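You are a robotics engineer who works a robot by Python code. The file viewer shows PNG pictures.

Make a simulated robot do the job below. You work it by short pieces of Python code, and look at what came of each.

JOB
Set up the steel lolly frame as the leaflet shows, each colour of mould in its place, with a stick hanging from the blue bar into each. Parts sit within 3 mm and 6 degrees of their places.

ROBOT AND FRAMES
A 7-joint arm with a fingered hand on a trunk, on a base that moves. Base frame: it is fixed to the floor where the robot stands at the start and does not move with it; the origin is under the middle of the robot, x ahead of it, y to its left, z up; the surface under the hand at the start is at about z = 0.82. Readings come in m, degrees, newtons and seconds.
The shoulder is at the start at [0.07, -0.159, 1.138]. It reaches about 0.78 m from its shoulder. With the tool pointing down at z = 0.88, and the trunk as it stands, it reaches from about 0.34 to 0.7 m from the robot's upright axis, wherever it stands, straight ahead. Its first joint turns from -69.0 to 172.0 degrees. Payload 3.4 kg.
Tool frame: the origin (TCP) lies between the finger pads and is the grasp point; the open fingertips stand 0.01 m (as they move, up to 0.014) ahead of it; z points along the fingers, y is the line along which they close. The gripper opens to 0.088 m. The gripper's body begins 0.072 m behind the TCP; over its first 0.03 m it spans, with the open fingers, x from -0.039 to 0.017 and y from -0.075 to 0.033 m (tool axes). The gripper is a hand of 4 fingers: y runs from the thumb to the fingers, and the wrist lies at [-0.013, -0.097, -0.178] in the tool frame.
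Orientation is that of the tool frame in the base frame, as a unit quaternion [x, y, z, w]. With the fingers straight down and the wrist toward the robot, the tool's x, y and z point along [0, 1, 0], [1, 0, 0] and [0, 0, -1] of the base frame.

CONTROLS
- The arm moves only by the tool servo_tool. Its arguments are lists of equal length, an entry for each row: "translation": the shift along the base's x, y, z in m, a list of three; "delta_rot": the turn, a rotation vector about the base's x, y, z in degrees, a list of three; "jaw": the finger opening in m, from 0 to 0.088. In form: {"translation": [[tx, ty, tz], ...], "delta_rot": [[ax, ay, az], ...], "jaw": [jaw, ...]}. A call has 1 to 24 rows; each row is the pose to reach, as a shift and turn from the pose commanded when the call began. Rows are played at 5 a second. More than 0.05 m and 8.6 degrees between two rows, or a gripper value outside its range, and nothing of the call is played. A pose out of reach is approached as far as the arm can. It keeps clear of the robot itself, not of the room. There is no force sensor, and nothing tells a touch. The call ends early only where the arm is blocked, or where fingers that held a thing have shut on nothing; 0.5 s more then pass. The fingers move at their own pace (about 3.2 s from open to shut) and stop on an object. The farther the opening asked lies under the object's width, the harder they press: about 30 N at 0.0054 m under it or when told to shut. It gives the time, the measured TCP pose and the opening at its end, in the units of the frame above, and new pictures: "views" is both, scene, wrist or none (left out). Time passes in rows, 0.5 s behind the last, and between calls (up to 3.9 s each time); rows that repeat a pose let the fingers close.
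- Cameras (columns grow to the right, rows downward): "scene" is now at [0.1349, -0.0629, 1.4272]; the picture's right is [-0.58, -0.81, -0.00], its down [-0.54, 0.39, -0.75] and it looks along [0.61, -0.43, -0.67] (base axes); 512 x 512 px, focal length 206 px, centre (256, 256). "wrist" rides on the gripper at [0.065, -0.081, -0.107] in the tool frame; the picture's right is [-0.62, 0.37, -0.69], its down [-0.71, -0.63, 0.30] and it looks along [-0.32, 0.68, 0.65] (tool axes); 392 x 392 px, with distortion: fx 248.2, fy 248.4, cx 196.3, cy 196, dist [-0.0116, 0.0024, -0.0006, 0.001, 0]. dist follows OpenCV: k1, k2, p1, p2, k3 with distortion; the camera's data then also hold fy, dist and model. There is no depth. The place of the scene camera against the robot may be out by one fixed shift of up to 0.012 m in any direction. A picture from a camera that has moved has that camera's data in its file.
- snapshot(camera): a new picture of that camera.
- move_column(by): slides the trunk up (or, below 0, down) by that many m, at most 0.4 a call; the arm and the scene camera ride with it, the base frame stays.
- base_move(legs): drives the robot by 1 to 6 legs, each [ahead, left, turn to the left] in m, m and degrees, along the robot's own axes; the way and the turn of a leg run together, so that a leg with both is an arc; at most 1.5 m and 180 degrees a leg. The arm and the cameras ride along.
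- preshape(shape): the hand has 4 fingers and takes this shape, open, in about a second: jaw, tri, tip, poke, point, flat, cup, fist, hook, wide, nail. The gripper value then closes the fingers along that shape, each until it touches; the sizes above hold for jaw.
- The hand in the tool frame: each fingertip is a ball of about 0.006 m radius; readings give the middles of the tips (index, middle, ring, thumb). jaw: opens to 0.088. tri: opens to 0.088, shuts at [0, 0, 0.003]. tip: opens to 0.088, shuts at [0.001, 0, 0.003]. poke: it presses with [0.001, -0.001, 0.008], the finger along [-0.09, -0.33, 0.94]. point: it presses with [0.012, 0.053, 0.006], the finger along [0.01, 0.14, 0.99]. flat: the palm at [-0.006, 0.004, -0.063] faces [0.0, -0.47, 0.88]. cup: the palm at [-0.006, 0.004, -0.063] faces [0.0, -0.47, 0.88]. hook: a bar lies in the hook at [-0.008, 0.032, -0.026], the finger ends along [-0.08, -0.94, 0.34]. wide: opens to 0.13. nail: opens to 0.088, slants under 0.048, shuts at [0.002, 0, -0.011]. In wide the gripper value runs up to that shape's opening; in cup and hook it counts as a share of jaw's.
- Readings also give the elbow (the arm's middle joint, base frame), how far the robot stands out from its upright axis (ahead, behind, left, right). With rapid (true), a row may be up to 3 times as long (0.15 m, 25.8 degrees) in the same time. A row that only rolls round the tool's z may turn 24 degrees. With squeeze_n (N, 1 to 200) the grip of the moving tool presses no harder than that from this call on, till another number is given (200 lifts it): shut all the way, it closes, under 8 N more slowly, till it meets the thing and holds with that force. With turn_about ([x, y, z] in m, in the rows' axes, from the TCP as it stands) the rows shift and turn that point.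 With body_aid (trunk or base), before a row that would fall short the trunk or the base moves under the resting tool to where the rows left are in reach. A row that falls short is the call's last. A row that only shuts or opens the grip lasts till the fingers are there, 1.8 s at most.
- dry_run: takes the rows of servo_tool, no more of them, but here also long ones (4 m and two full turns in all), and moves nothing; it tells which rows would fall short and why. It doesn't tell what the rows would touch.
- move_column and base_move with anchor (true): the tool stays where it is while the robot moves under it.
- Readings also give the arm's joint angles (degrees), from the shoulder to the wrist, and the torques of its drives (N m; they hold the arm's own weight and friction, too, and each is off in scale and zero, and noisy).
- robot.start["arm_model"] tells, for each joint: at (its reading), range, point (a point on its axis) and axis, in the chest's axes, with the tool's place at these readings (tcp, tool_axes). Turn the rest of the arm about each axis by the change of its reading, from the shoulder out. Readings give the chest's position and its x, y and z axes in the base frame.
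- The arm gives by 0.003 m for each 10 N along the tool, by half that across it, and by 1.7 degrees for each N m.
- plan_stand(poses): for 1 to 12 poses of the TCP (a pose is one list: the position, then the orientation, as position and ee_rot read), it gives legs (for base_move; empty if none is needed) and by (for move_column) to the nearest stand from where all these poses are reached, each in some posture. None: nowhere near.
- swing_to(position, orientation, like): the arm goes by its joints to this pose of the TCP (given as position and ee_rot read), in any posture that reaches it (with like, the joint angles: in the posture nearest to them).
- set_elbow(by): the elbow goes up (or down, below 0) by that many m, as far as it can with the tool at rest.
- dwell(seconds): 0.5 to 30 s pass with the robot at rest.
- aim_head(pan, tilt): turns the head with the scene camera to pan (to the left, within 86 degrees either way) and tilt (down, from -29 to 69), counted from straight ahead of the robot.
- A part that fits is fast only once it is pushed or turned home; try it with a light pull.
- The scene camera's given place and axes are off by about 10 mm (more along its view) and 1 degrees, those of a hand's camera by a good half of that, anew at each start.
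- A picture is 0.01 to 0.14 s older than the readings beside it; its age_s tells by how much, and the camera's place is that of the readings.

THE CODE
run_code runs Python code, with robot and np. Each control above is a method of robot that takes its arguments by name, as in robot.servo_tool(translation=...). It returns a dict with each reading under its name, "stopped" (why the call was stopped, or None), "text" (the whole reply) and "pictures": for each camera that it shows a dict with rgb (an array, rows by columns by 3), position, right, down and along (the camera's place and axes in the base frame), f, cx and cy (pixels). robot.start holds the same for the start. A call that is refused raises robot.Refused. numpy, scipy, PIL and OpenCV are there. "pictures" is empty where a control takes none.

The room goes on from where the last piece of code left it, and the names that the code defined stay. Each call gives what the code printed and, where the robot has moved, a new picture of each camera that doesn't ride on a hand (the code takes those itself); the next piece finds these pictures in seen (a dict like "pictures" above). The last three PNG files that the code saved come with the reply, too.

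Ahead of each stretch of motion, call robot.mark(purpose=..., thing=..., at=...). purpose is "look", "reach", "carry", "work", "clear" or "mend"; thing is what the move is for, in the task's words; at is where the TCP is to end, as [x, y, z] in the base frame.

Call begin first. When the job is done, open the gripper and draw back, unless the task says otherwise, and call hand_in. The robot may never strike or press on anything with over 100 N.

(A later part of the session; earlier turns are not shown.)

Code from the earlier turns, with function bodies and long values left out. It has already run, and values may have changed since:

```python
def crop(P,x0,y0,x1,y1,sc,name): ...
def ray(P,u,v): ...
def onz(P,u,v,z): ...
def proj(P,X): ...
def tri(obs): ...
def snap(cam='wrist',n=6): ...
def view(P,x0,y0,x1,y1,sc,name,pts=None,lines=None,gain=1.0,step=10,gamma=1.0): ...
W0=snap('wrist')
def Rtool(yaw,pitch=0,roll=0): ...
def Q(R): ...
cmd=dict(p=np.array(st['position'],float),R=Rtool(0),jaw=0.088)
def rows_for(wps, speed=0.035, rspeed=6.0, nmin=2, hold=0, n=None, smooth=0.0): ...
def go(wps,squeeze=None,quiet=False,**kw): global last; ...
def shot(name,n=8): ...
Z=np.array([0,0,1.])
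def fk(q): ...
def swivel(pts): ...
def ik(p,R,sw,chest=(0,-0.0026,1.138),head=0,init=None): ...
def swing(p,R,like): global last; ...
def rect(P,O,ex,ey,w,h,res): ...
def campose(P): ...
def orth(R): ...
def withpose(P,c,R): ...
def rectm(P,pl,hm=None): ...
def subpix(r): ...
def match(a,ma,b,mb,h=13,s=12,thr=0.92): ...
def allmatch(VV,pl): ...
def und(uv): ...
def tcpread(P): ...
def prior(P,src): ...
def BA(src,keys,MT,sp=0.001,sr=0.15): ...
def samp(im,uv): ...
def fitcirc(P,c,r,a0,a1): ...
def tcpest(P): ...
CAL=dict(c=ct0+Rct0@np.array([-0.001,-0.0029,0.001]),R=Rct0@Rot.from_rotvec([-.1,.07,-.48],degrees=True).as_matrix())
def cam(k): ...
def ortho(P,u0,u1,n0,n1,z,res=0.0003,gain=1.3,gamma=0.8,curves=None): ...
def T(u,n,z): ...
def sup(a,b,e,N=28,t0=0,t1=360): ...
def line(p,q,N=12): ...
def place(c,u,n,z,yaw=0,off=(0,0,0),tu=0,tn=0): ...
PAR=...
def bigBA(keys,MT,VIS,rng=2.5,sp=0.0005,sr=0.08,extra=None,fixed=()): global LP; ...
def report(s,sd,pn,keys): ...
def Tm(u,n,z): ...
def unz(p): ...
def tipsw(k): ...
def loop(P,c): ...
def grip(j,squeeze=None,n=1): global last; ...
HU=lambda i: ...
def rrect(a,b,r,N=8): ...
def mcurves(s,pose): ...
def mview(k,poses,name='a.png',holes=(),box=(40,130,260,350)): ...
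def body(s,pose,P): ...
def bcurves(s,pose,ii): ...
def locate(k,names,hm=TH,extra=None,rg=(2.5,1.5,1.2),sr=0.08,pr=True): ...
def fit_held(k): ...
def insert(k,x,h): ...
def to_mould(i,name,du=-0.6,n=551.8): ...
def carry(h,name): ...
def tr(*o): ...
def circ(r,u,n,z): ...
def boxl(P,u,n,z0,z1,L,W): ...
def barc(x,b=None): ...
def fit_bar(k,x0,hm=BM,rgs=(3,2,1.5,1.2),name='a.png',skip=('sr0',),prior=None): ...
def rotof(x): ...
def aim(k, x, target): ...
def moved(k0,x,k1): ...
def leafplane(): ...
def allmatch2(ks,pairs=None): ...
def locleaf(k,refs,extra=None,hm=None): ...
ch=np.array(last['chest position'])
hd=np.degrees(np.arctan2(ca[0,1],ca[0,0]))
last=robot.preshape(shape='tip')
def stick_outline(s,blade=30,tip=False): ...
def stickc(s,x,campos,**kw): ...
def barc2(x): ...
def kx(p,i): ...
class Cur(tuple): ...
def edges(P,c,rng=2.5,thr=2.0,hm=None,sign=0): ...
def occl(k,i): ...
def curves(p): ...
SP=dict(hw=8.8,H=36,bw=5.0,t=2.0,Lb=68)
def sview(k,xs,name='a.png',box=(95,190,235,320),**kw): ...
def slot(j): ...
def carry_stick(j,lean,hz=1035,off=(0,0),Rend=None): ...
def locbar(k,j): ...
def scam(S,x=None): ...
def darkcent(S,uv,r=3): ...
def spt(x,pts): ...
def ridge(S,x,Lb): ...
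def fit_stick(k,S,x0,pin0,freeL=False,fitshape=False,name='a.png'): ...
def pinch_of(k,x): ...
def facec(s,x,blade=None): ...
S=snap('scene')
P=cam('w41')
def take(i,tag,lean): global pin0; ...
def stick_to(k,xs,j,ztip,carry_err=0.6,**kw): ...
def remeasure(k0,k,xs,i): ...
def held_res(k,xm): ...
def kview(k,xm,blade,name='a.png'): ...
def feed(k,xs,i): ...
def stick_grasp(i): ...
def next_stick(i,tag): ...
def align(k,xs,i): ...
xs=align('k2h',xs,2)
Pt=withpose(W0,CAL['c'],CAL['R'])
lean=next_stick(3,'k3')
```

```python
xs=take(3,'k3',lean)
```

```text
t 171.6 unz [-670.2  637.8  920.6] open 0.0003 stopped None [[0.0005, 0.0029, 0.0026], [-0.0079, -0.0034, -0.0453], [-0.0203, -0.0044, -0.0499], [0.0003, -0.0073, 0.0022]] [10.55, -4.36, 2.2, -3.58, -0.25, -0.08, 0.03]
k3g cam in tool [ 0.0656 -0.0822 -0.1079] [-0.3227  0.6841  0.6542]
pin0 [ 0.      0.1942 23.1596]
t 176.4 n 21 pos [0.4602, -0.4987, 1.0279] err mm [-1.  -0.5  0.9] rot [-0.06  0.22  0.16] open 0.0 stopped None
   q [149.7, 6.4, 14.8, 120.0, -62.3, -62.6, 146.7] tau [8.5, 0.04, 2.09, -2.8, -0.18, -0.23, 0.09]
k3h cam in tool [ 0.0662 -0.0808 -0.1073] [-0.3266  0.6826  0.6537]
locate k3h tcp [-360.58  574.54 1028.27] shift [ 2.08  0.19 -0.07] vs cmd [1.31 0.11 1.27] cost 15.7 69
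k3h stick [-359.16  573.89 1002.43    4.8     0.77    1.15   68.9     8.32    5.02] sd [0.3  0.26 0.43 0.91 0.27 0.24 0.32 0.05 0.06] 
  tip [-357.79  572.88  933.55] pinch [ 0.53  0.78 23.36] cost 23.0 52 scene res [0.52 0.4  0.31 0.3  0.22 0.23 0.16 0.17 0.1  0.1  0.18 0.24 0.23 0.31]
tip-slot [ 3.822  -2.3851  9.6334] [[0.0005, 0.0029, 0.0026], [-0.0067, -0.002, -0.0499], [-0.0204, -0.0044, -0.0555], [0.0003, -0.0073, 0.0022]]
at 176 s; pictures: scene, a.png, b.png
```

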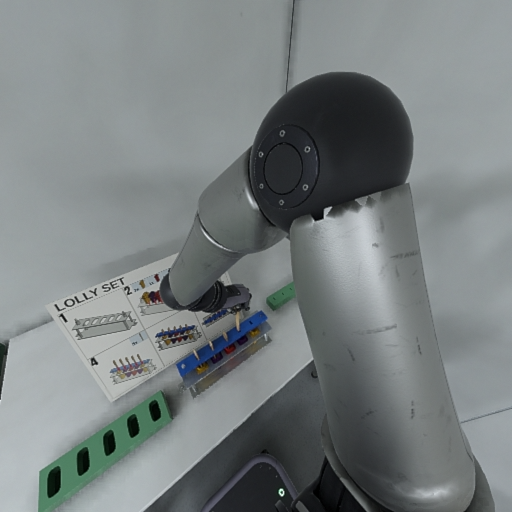

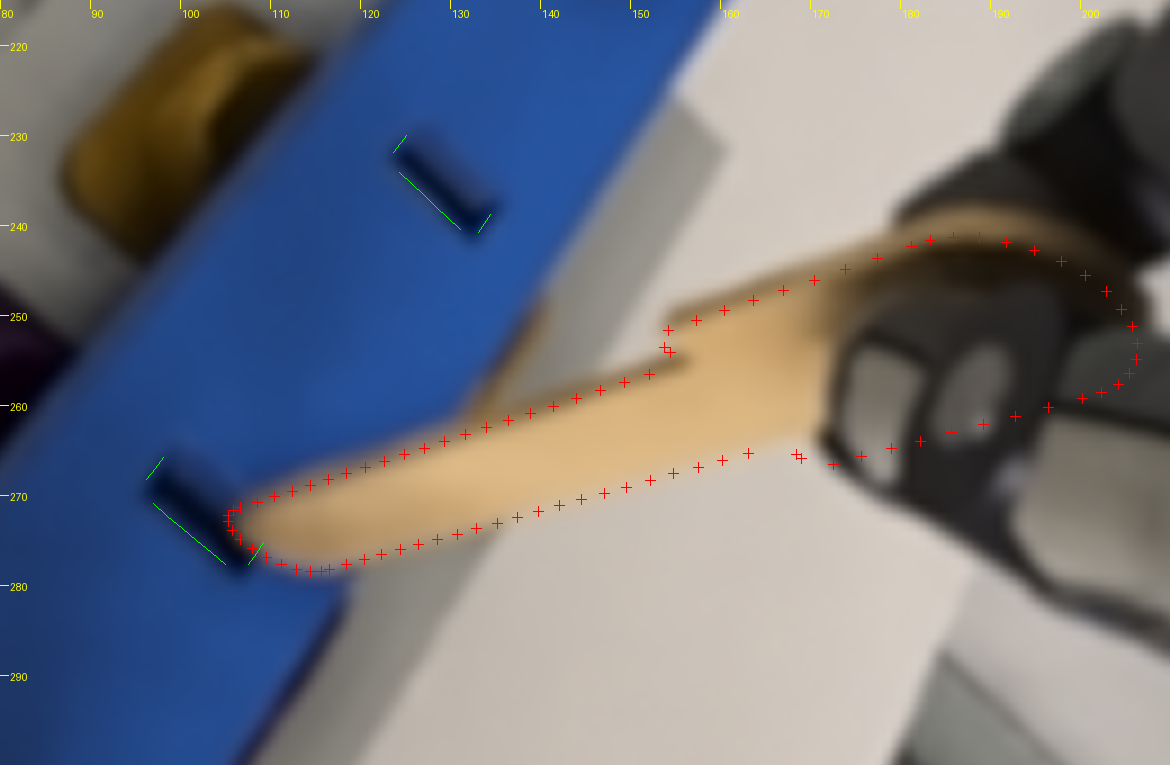

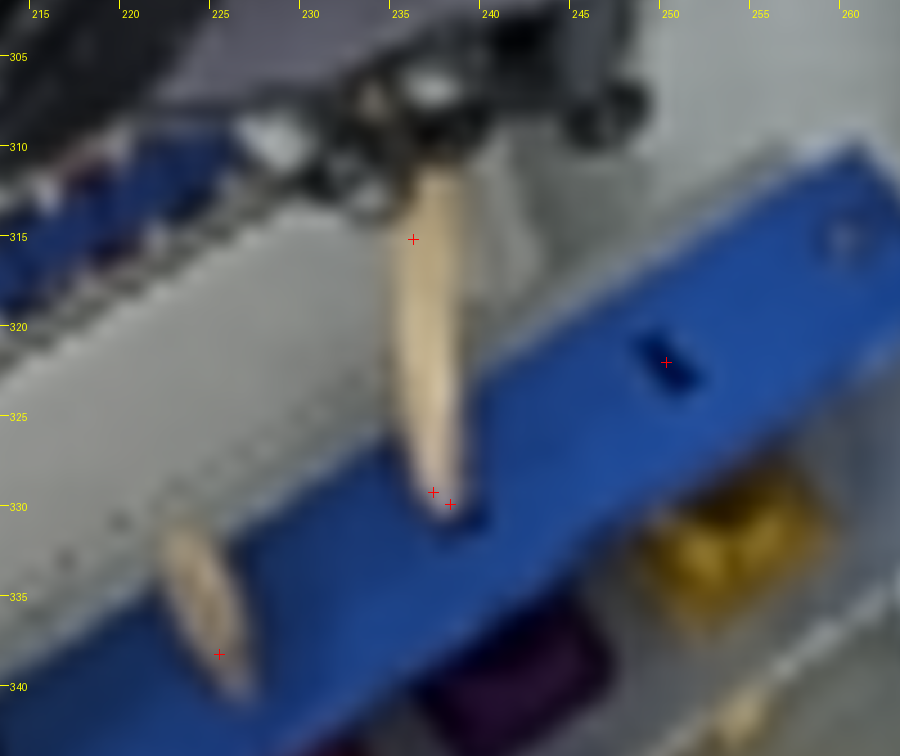

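```python
xs=align('k3h',xs,3)
d=unz(spt(xs,[(0,0,-SP['Lb'])])[0])-slot(3)
if abs(d[:2]).max()<1.3 and abs(xs[3])<4 and abs(xs[4:]).max()<1:
    xs[3]*=0.3;feed('k3i',xs,3)
```

```text
t 177.3 n 3 pos [0.4625, -0.5011, 1.0194] err mm [ 1.1 -0.9 -0.6] rot [0.15 0.24 0.34] open 0.0 stopped None
   q [147.1, 5.7, 14.9, 117.9, -60.9, -64.3, 150.4] tau [8.86, 0.12, 1.55, -2.94, -0.14, -0.43, 0.09]
k3i cam in tool [ 0.0653 -0.0823 -0.1071] [-0.3258  0.6829  0.6537]
locate k3i tcp [-362.16  576.23 1020.45] shift [ 1.5  -0.57  0.76] vs cmd [1.57 1.12 0.48] cost 16.3 68
k3i stick [-360.95  576.53  994.49    0.64   -0.15    0.11   68.85    8.28    5.52] sd [0.26 0.26 0.44 1.24 0.27 0.22 0.3  0.06 0.17] 
  tip [-360.8   576.67  925.64] pinch [ 0.3   0.35 23.45] cost 38.9 56 scene res [0.51 0.42 0.33 0.32 0.31 0.24 0.25 0.16 0.07 0.06 0.05 0.13 0.21 0.21]
tip-slot [0.8133 1.4052 1.7276] [[0.0005, 0.0029, 0.0026], [-0.0067, -0.002, -0.0499], [-0.0204, -0.0044, -0.0555], [0.0003, -0.0073, 0.0022]]
at 177 s; pictures: scene, a.png
```

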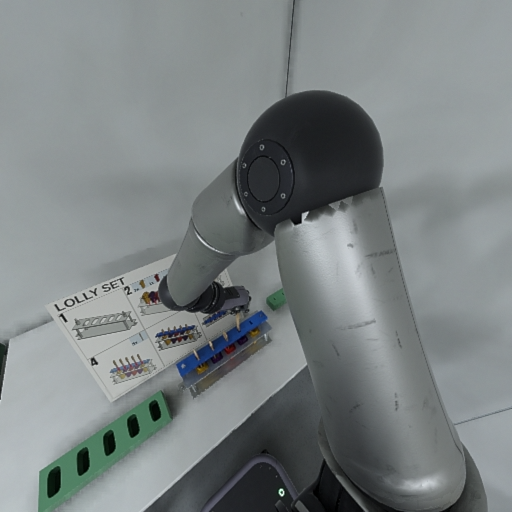

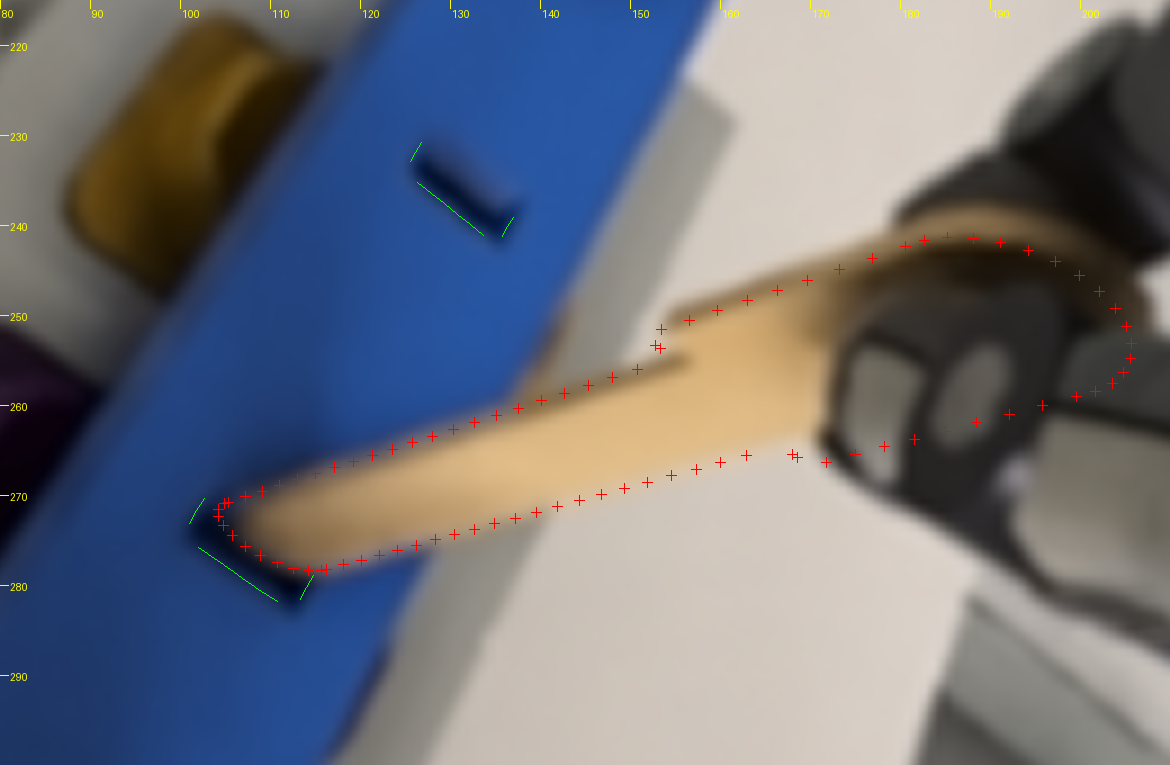

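```python
xs=moved('k3h',np.array([-359.16,573.89,1002.9,4.8,0.77,1.15]),'k3i');d=unz(spt(xs,[(0,0,-SP['Lb'])])[0])-slot(3);print(xs,d)
assert abs(d[:2]).max()<1.5
feed('k3i',xs,3)
```

```text
[-361.1265  575.9765  995.0512    0.2135    0.0385    0.1551] [0.6914 0.6336 2.3351]
t 178.5 n 4 pos [0.4602, -0.4995, 1.0042] err mm [-0.5  0.8  1.7] rot [ 0.04  0.02 -0.14] open 0.0 stopped None
   q [144.4, 4.3, 14.0, 117.7, -61.6, -62.1, 153.0] tau [8.98, 0.33, 1.52, -2.86, -0.21, -0.32, 0.03]
k3i2 cam in tool [ 0.0673 -0.0811 -0.105 ] [-0.3228  0.6829  0.6553]
locate k3i2 tcp [-362.88  575.63 1003.48] shift [0.62 0.41 0.02] vs cmd [1.09 1.13 0.97] cost 7.1 55
[-361.9014  575.4994  978.0821   -0.3983   -0.3013   -0.0169]
held check 28 0.25 [-1.5 -1.5 -1.5 -1.6 -1.6 -1.4 -1.5 -1.7  0.3  0.4 -0.2 -0.2 -0.3 -0.2 -0.3  0.   0.1  0.1  0.1  0.  -0.1 -0.2 -0.1 -0.3  0.   0.  -0.1 -0.4]
t 180.3 n 6 pos [0.4608, -0.4996, 0.9488] err mm [0.2 0.4 0.3] rot [ 0.04  0.02 -0.14] open 0.0 stopped None
   q [134.9, 1.0, 12.0, 115.5, -65.3, -56.3, 159.8] tau [9.73, 0.39, 1.37, -1.82, -0.1, -0.22, 0.08]
k3i3 cam in tool [ 0.0654 -0.0815 -0.106 ] [-0.3225  0.6841  0.6543]
locate k3i3 tcp [-362.62  575.21  948.44] shift [ 0.55  0.29 -0.11] vs cmd [ 1.15  0.87 -0.11] cost 4.8 47
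[-361.663   575.0709  923.0348   -0.3854   -0.2898   -0.0727] [-0.0528 -0.1909 -0.8816] [[0.0005, 0.0029, 0.0026], [-0.0067, -0.002, -0.0499], [-0.0204, -0.0044, -0.0555], [0.0003, -0.0073, 0.0022]]
at 180 s; pictures: scene, b.png, a.png
```

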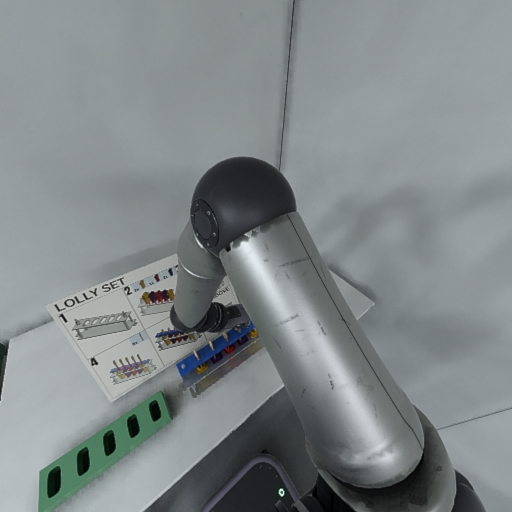

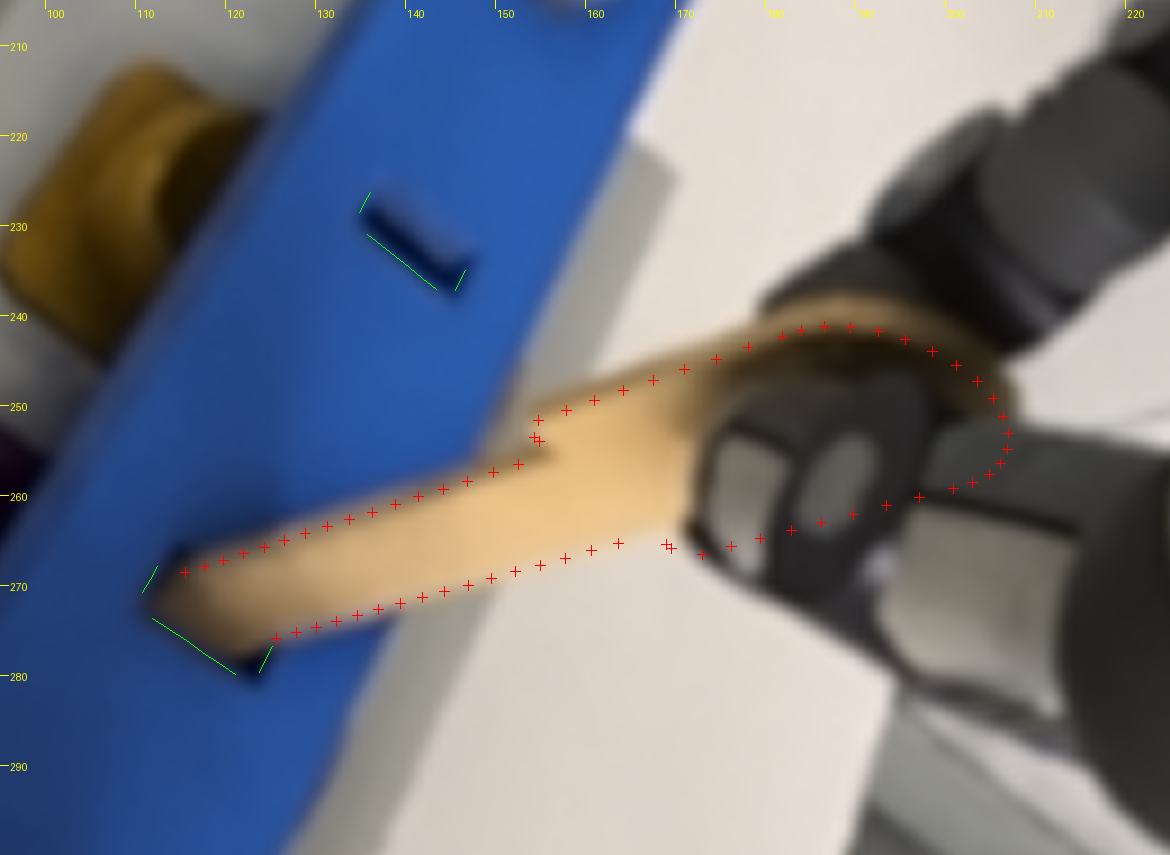

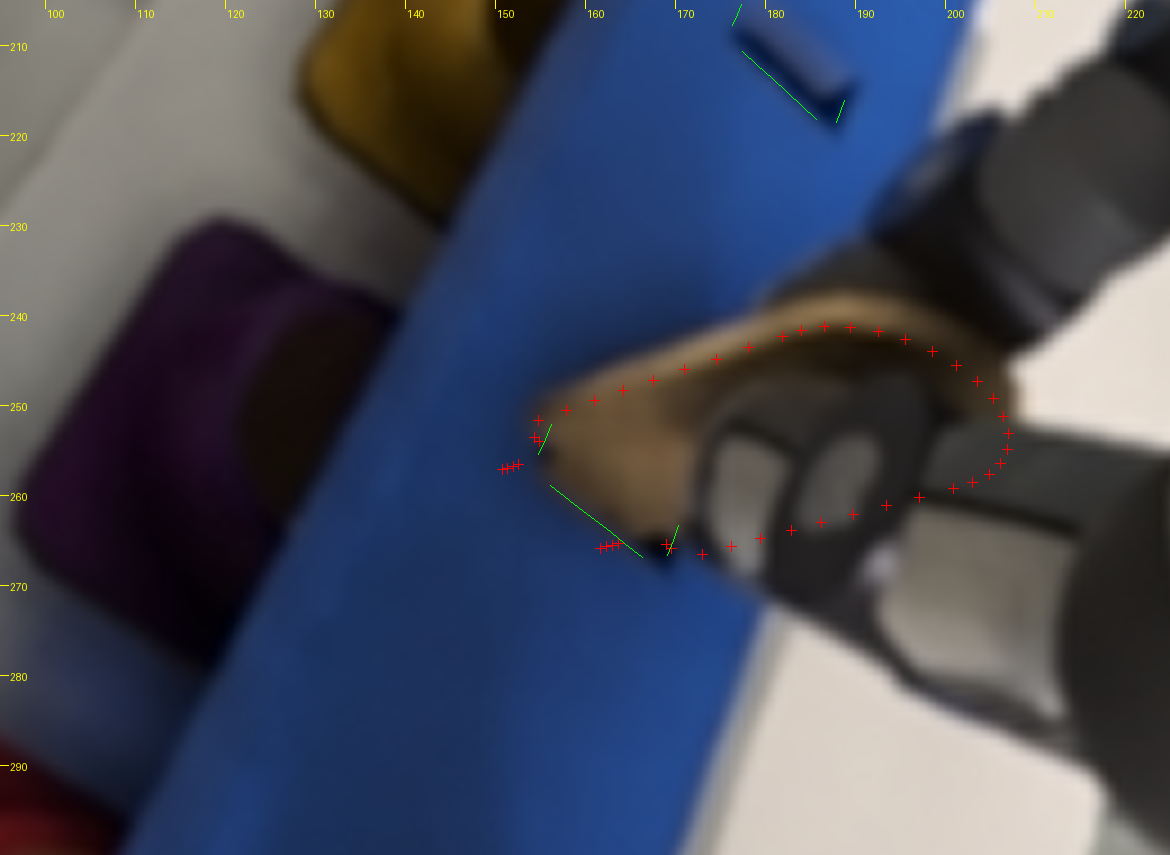

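```python
lean=next_stick(4,'k4')
```

```text
t 181.8 unz [-363.2  574.   948.4] open 0.0183 stopped None [[-0.0005, 0.0144, 0.0029], [-0.0082, -0.0022, -0.041], [-0.0209, -0.0052, -0.0472], [-0.0006, -0.0139, 0.0013]] [10.25, 0.96, 1.53, -2.21, -0.12, -0.39, 0.04]
k4r cam in tool [ 0.0656 -0.0813 -0.106 ] [-0.324   0.6832  0.6545]
t 186.8 n 22 pos [0.4258, -0.8501, 0.9213] err mm [-0.  -0.8 -0.4] rot [-0.12  0.09 -0.29] open 0.0211 stopped None
   q [123.5, 42.3, -8.5, 72.7, -77.8, -39.1, 109.4] tau [9.65, -4.2, 1.89, -4.3, -0.28, 0.02, 0.02]
k4 cam in tool [ 0.0657 -0.0825 -0.1062] [-0.3241  0.6837  0.6539]
[-710.193   631.908   921.2119] [-710.2     631.1524  921.7   ] [[-0.0002, 0.0149, 0.003], [-0.0071, -0.0025, -0.039], [-0.0209, -0.0052, -0.0472], [0.0007, -0.0156, 0.0017]]
at 187 s; pictures: scene, b.png, a.png
```

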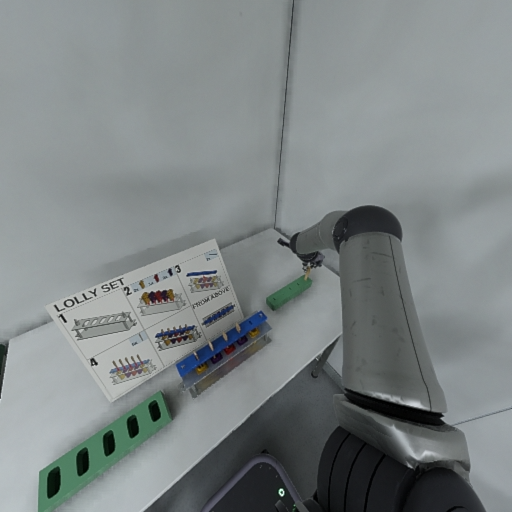

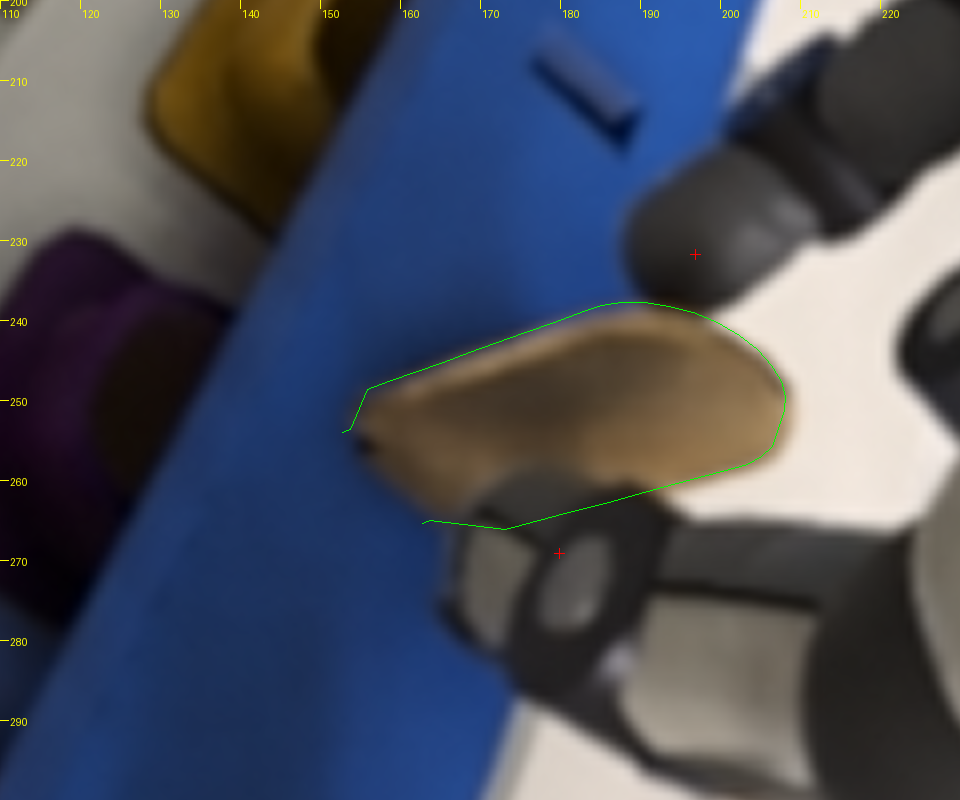

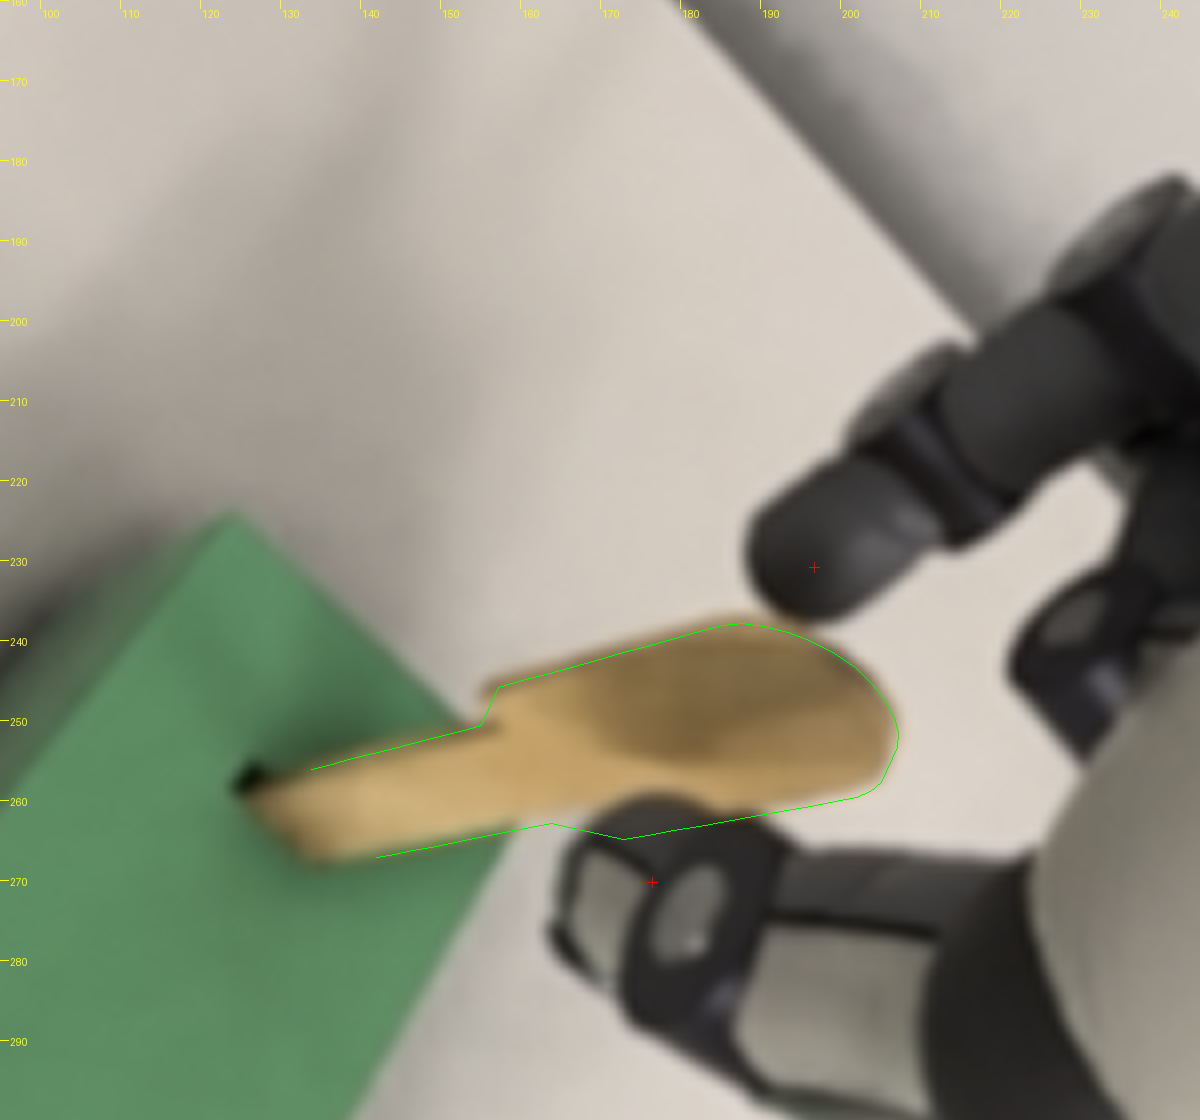

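```python
xs=take(4,'k4',lean);xs_h=xs.copy()
```

```text
t 188.6 unz [-711.2  631.   921. ] open 0.0 stopped None [[0.0001, 0.0051, 0.0035], [-0.0071, -0.0039, -0.0437], [-0.0213, -0.0047, -0.0504], [-0.0007, -0.0052, 0.0016]] [10.09, -4.97, 1.92, -3.86, -0.24, -0.05, 0.03]
k4g cam in tool [ 0.0656 -0.0825 -0.1063] [-0.323   0.6842  0.654 ]
pin0 [ 0.     -0.4265 22.7155]
t 193.3 n 21 pos [0.4494, -0.5385, 1.027] err mm [-1.1  0.3  0. ] rot [-0.08  0.1  -0.18] open 0.0 stopped None
   q [151.2, 8.5, 7.5, 121.1, -65.7, -58.4, 143.7] tau [8.16, -0.8, 1.9, -2.63, -0.15, -0.24, 0.08]
k4h cam in tool [ 0.0655 -0.0813 -0.1069] [-0.3252  0.6847  0.6522]
locate k4h tcp [-403.16  574.34 1027.26] shift [ 0.57  0.45 -0.05] vs cmd [ 0.72 -0.23  0.26] cost 5.7 47
k4h stick [-403.6   574.2  1001.01    2.43    0.32    0.57   68.85    8.31    5.05] sd [0.29 0.25 0.58 1.02 0.23 0.22 0.3  0.05 0.05] 
  tip [-402.9   573.76  932.16] pinch [ 0.08 -0.27 23.73] cost 36.4 56 scene res [0.5  0.41 0.31 0.21 0.21 0.23 0.24 0.17 0.17 0.17 0.16 0.22 0.21 0.2 ]
tip-slot [ 0.7142 -1.6469  8.2452] [[0.0001, 0.0051, 0.0035], [-0.0064, -0.0023, -0.0483], [-0.0206, -0.0028, -0.0543], [-0.0007, -0.0052, 0.0016]]
at 193 s; pictures: scene, a.png, b.png
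```

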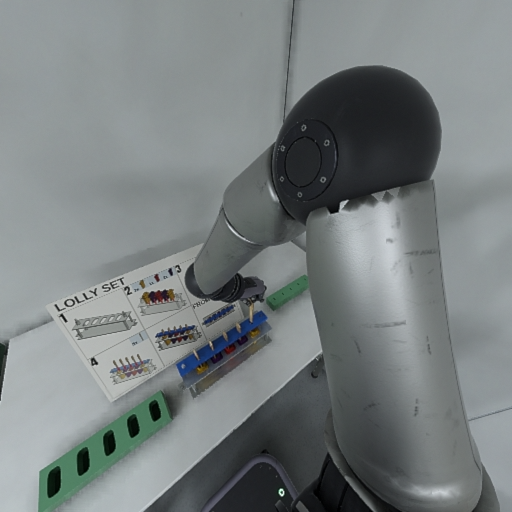

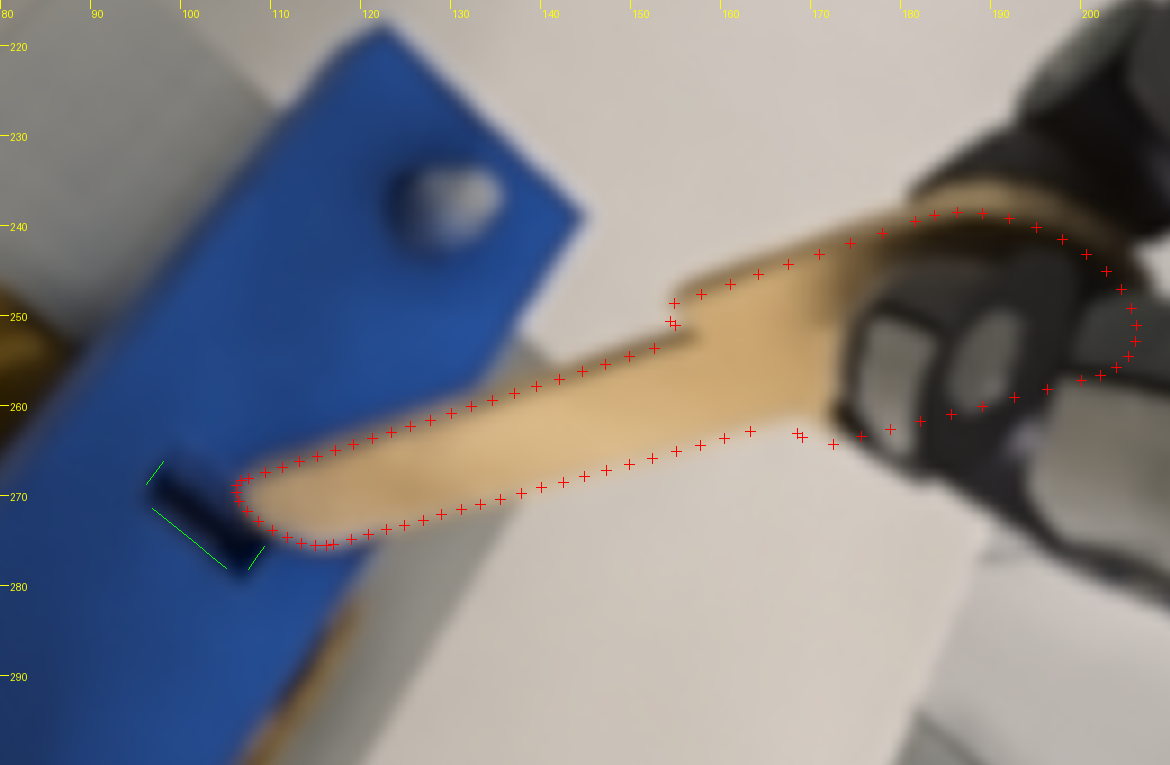

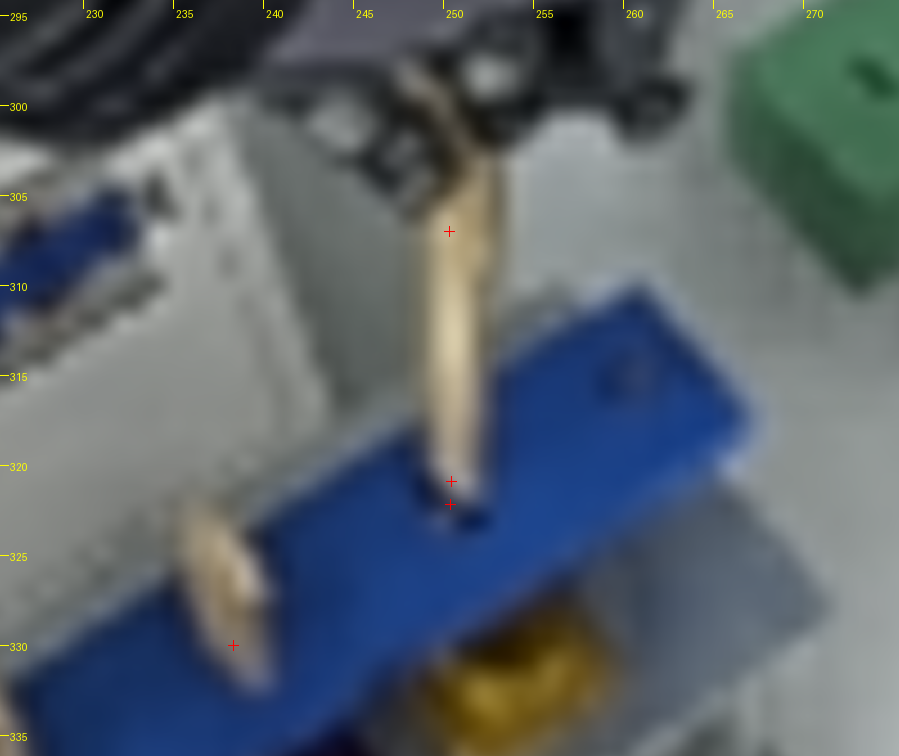

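```python
xs[2]+=0.7
feed('k4h',xs,4)
```

```text
t 194.7 n 5 pos [0.4527, -0.5391, 1.0028] err mm [ 1.4 -0.2 -0. ] rot [0.17 0.03 0.18] open 0.0 stopped None
   q [146.4, 6.5, 7.1, 119.4, -65.7, -56.3, 147.7] tau [8.76, -0.49, 1.26, -2.32, -0.28, -0.24, 0.09]
k4h2 cam in tool [ 0.0657 -0.0819 -0.1063] [-0.3237  0.6823  0.6556]
locate k4h2 tcp [-402.69  576.85 1002.68] shift [ 0.42 -0.55  0.04] vs cmd [ 1.04  1.48 -0.13] cost 3.2 38
[-403.1848  576.823   977.1277    0.3811   -0.0376    0.3806]
held check 27 0.6 [-1.4 -1.5 -1.5 -1.5 -1.5 -1.6 -1.7 -1.7 -1.6 -2.7 -3.   0.   0.  -0.1 -0.3 -0.4  1.1  0.9 -0.6  0.3  0.   0.   0.1  0.2 -0.1  0.5  0.5]
t 196.4 n 6 pos [0.4503, -0.5392, 0.9506] err mm [ 0.  -0.3  0.8] rot [0.17 0.03 0.18] open 0.0 stopped None
   q [136.8, 4.7, 5.8, 117.8, -71.0, -51.2, 155.8] tau [9.41, 0.25, 1.5, -2.54, -0.14, -0.34, 0.09]
k4h3 cam in tool [ 0.0658 -0.0817 -0.1057] [-0.3241  0.6821  0.6556]
locate k4h3 tcp [-403.85  575.24  950.08] shift [ 0.06  0.07 -0.12] vs cmd [0.18 0.85 0.28] cost 2.5 34
[-404.3392  575.1935  924.5307    0.3907   -0.0114    0.3846] [-0.729  -0.2132  0.6144] [[0.0001, 0.0051, 0.0035], [-0.0064, -0.0023, -0.0483], [-0.0206, -0.0028, -0.0543], [-0.0007, -0.0052, 0.0016]]
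at 196 s; pictures: scene, b.png, a.png
```

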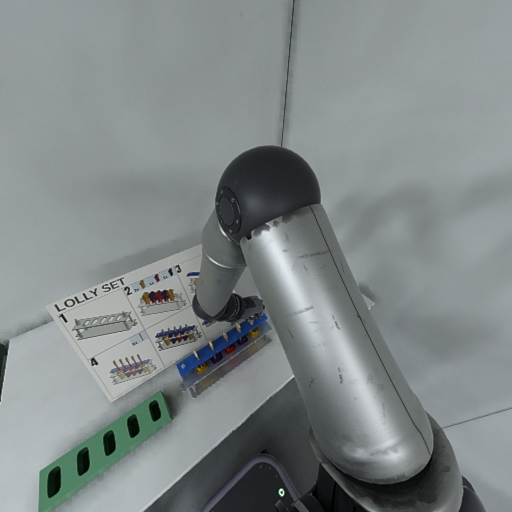

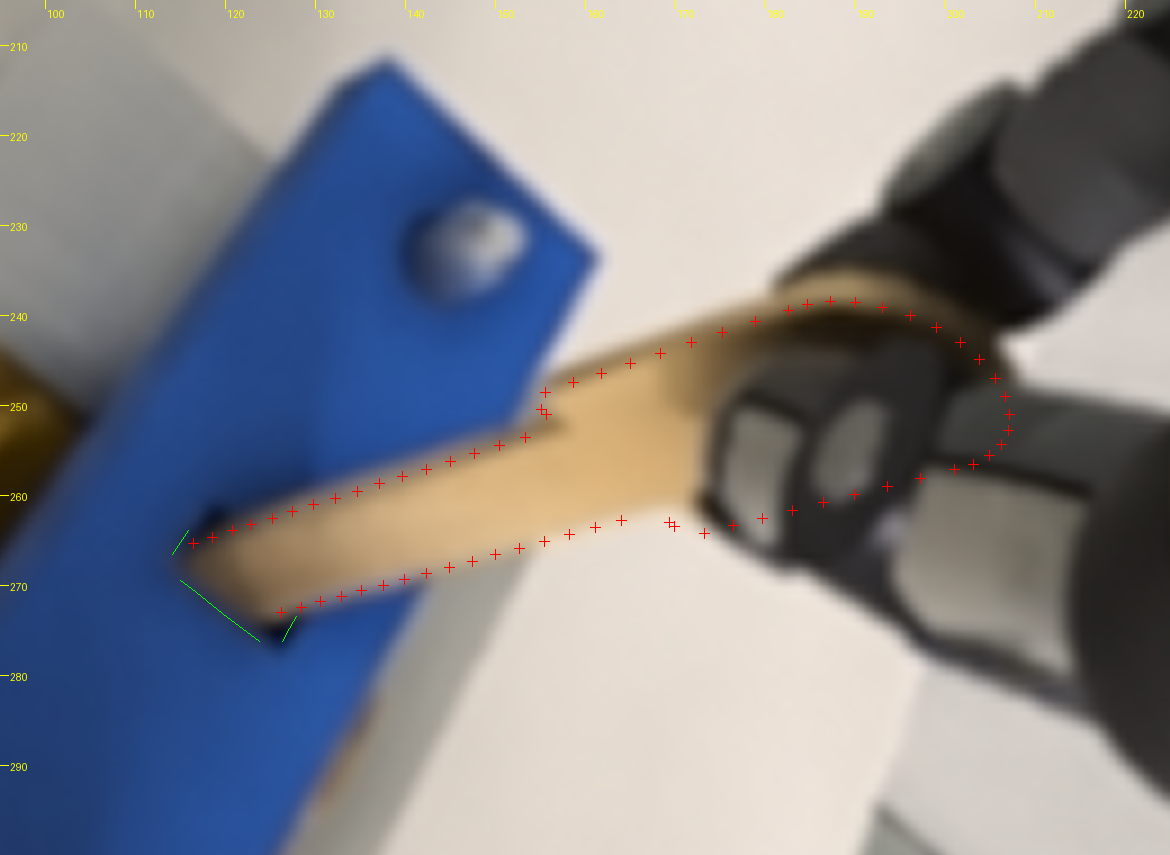

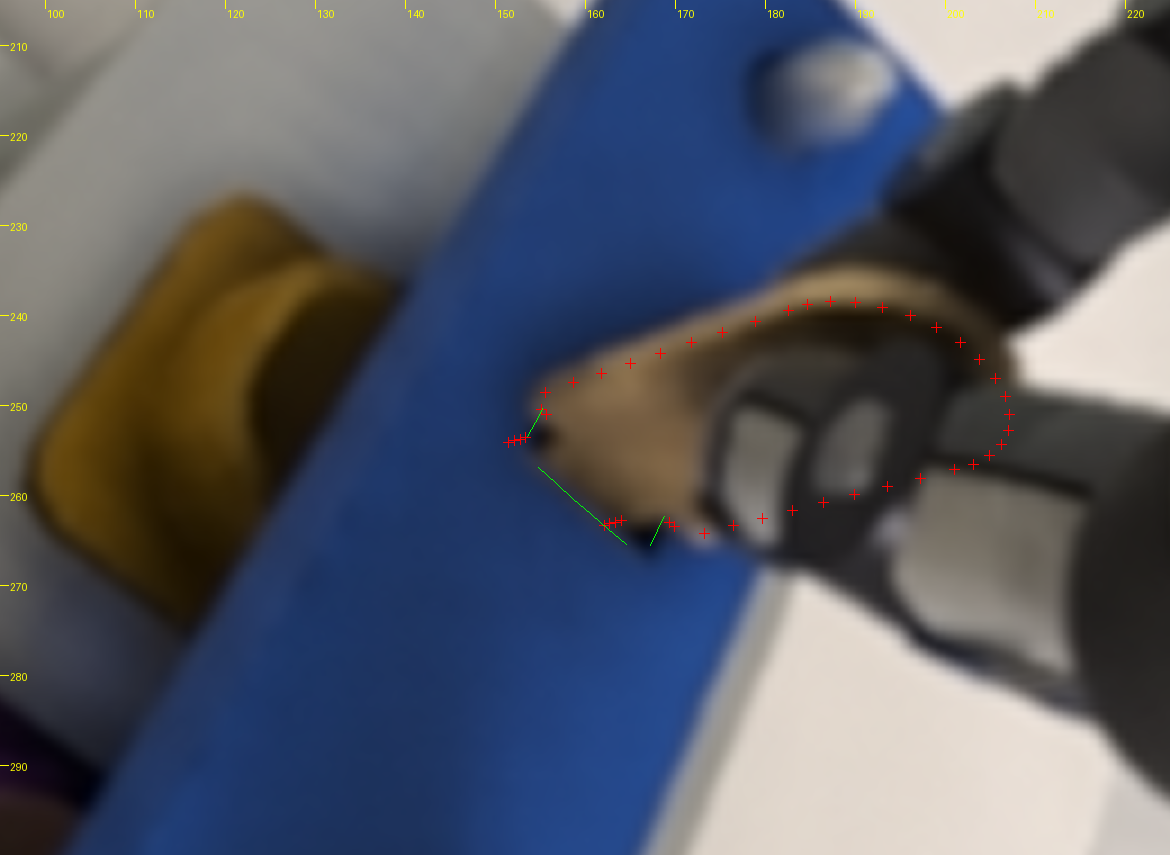

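```python
a=unz(cmd['p'])
robot.mark(purpose='clear',thing='stick',at=Tm(-440,485,1040).tolist())
grip(0.016)
shot('k5r',6);sview('k5r',[np.r_[slot(4),0,0,0]],name='b.png',box=(110,200,230,300),blade=5)
for pe,yaw in(((-440,485,1040),8),((-460,490,1040),15),((-420,490,1050),0)):
    wps=[(Tm(a[0],a[1],1010),None,0.018),(Tm(*pe),Rtool(yaw),0.085)]
    rows,_=rows_for(wps,speed=0.022,rspeed=6.5,smooth=0.5,n=24)
    print(pe,yaw,np.abs(np.diff(np.array(rows['delta_rot']),axis=0)).max(),robot.dry_run(**rows)['text'])
    R=Rtool(yaw);Pp=withpose(W0,Tm(*pe)+R@CAL['c'],R@CAL['R']);print(proj(Pp,[Tm(-185,535,894),Tm(-198,574,930),Tm(-235,574,960),Tm(-404,574,960),Tm(-455,574,924)]).round(0).tolist())
    print([(q.round(0).astype(int).tolist(),round(float(e),1)) for sw in (0,25,50) for q,e,el in [ik(Tm(*pe),R,sw,chest=ch,head=hd,init=np.array([150,30,0,125,-100,-30,80.]))]])
```

```text
t 198.1 unz [-403.8  574.9  950.2] open 0.0152 stopped None [[-0.0008, 0.0143, 0.004], [-0.0073, -0.0044, -0.0409], [-0.0206, -0.0058, -0.0459], [0.0, -0.0138, 0.0028]] [9.92, 0.1, 1.15, -2.09, -0.16, -0.34, 0.05]
k5r cam in tool [ 0.0659 -0.0817 -0.1057] [-0.324   0.6818  0.6559]
(-440, 485, 1040) 8 7.202356348352275 would fall short: row 13, 14, 15, 16, 17, 18, 19, 20, 21, 22, 23, 24 (row 13: joint 4 at its end (1 is at the shoulder); short by 0.009 m and 8.0 degrees; another posture of the arm reaches the last pose; with body_aid the robot looks for a place from which the rows are in reach)
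fingertips at the last pose, as now bent (base frame): [[0.369, -0.549, 1.036], [0.353, -0.558, 1.081], [0.352, -0.572, 1.086], [0.341, -0.553, 1.038]]
[[28.0, 37.0], [80.0, 31.0], [106.0, 43.0], [175.0, 191.0], [174.0, 241.0]]
[([170, 9, -45, 141, -105, 37, 44], 0.1), ([170, 9, -45, 141, -105, 37, 44], 2.6), ([170, 9, -45, 141, -105, 37, 44], 5.1)]
(-460, 490, 1040) 15 7.5807836243644715 would fall short: row 13, 14, 15, 16, 17, 18, 19, 20, 21, 22, 23, 24 (row 13: joint 4 at its end (1 is at the shoulder); short by 0.008 m and 8.0 degrees; another posture of the arm reaches the last pose; with body_aid the robot looks for a place from which the rows are in reach)
fingertips at the last pose, as now bent (base frame): [[0.368, -0.568, 1.036], [0.353, -0.579, 1.081], [0.354, -0.593, 1.086], [0.341, -0.575, 1.038]]
[[50.0, 32.0], [98.0, 29.0], [120.0, 39.0], [172.0, 183.0], [168.0, 235.0]]
[([168, 13, -47, 134, -115, 41, 46], 0.0), ([170, 15, -47, 134, -118, 39, 48], 2.3), ([170, 15, -47, 134, -118, 39, 48], 4.8)]
(-420, 490, 1050) 0 6.769845142937896 would fall short: row 13, 14, 15, 16, 17, 18, 19, 20, 21, 22, 23, 24 (row 13: joint 4 at its end (1 is at the shoulder); short by 0.006 m and 6.0 degrees; the last pose is in reach with the trunk moved by -0.05 m; with body_aid the robot looks for a place from which the rows are in reach)
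fingertips at the last pose, as now bent (base frame): [[0.379, -0.533, 1.046], [0.362, -0.54, 1.091], [0.359, -0.554, 1.096], [0.351, -0.533, 1.048]]
[[-8.0, 52.0], [47.0, 40.0], [78.0, 54.0], [168.0, 203.0], [171.0, 249.0]]
[([170, 2, -42, 144, -97, 36, 50], 4.3), ([170, 2, -42, 144, -97, 36, 50], 5.2), ([170, 2, -42, 144, -97, 36, 50], 7.0)]
at 198 s; pictures: scene, b.png
```

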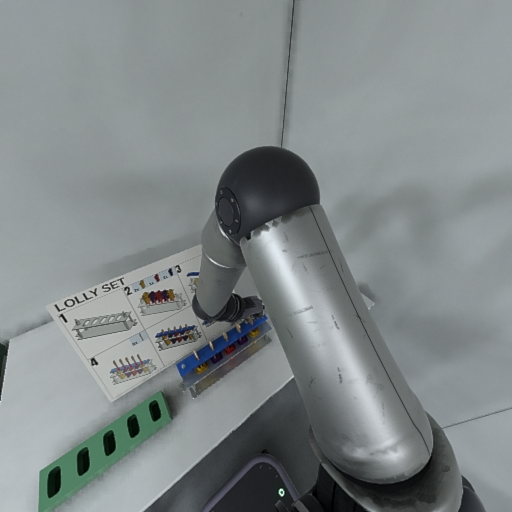

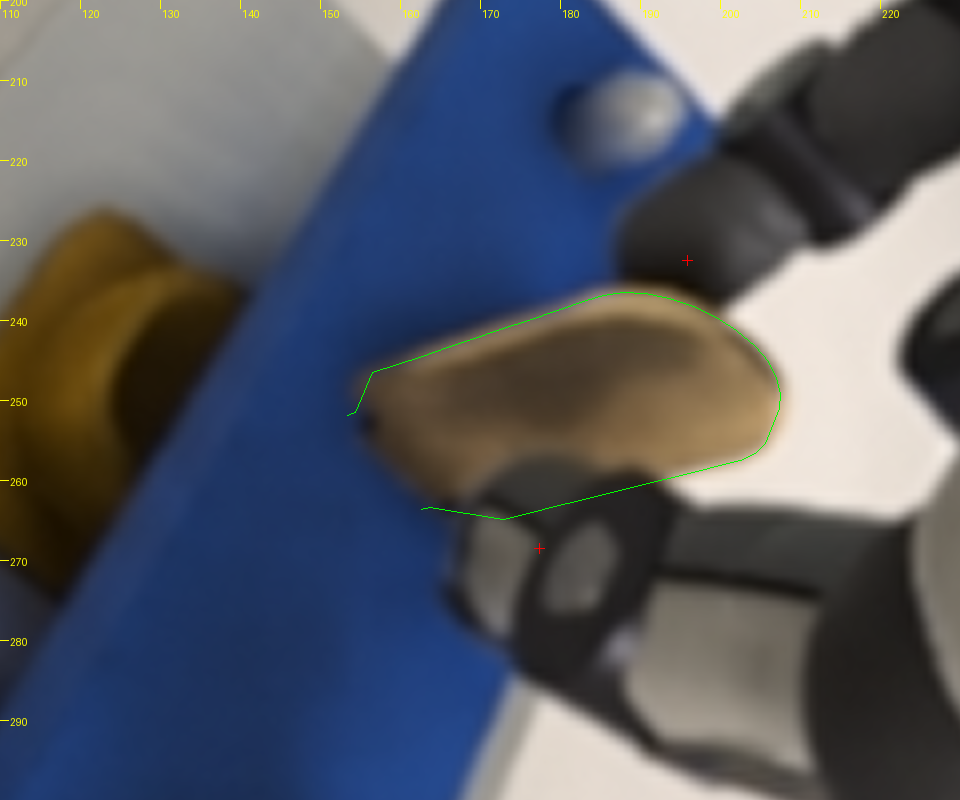

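```python
robot.mark(purpose='clear',thing='lolly frame',at=Tm(-440,465,1035).tolist())
wps=[(Tm(a[0],a[1],1005),None,0.018),(Tm(-440,585,1035),Rtool(5),0.088)]
rows,_=rows_for(wps,speed=0.025,rspeed=6.5,smooth=0.5,n=23);d=robot.dry_run(**rows)['text'];print(d);assert d.startswith('every')
go(wps,speed=0.025,rspeed=6.5,smooth=0.5,n=23)
last=robot.base_move(legs=[[-0.12,0,0]]);print(last['stopped'],unz(last['position']));cmd['p']=np.array(last['position'])
shot('end',14);S=snap('scene')
P=cam('end');view(P,0,0,260,300,4,'a.png',gain=1.3,step=20)
view(S,170,230,320,360,7,'b.png',gain=1.2)
```

```text
would fall short: row 20, 21 (row 20: joint 1, 5 at its end (1 is at the shoulder); short by 0.004 m and 5.0 degrees; another posture of the arm reaches the last pose; with body_aid the robot looks for a place from which the rows are in reach)
fingertips at the last pose, as now bent (base frame): [[0.465, -0.575, 1.031], [0.449, -0.584, 1.076], [0.447, -0.598, 1.081], [0.438, -0.578, 1.033]]
Traceback (most recent call last):
  File "code85", line 4, in <module>
    rows,_=rows_for(wps,speed=0.025,rspeed=6.5,smooth=0.5,n=23);d=robot.dry_run(**rows)['text'];print(d);assert d.startswith('every')
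                                                                                                                ~~~~~~~~~~~~^^^^^^^^^
AssertionError
at 198 s; pictures: scene
```

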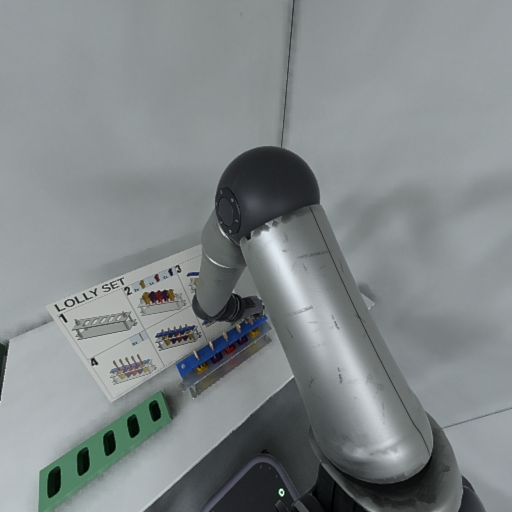

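```python
ok=None
for pe,yaw in(((-370,578,1025),-8),((-370,578,1025),-15),((-350,578,1025),-25)):
    wps=[(Tm(a[0],a[1],1005),None,0.018),(Tm(*pe),Rtool(yaw),0.088)]
    rows,_=rows_for(wps,speed=0.025,rspeed=6.5,smooth=0.5,n=21);d=robot.dry_run(**rows)['text'];print(pe,yaw,d)
    if d.startswith('every'): ok=wps;break
assert ok
robot.mark(purpose='clear',thing='lolly frame',at=Tm(pe[0],pe[1]-120,pe[2]).tolist())
go(ok,speed=0.025,rspeed=6.5,smooth=0.5,n=21)
last=robot.base_move(legs=[[-0.12,0,0]]);print(last['stopped'],unz(last['position']),last['opening']);cmd['p']=np.array(last['position'])
shot('end',14);S=snap('scene')
P=cam('end');view(P,0,0,300,300,4,'a.png',gain=1.3,step=20)
view(S,170,230,320,360,7,'b.png',gain=1.2)
```

```text
(-370, 578, 1025) -8 every row is in reach
fingertips at the last pose, as now bent (base frame): [[0.477, -0.509, 1.021], [0.459, -0.514, 1.066], [0.454, -0.527, 1.071], [0.449, -0.505, 1.023]]
t 202.8 n 21 pos [0.4623, -0.5064, 1.0249] err mm [-0.2  0.6 -0.1] rot [-0.08  0.09  0.13] open 0.0816 stopped None
   q [167.5, 27.4, -10.1, 136.5, -146.2, -10.3, 113.3] tau [6.58, -3.08, 2.73, -2.97, -0.13, -0.04, -0.01]
None [-367.9983  459.8997 1025.2   ] 0.0818
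end cam in tool [ 0.0638 -0.0813 -0.1056] [-0.324   0.6822  0.6554]
at 216 s; pictures: scene, a.png, b.png
```

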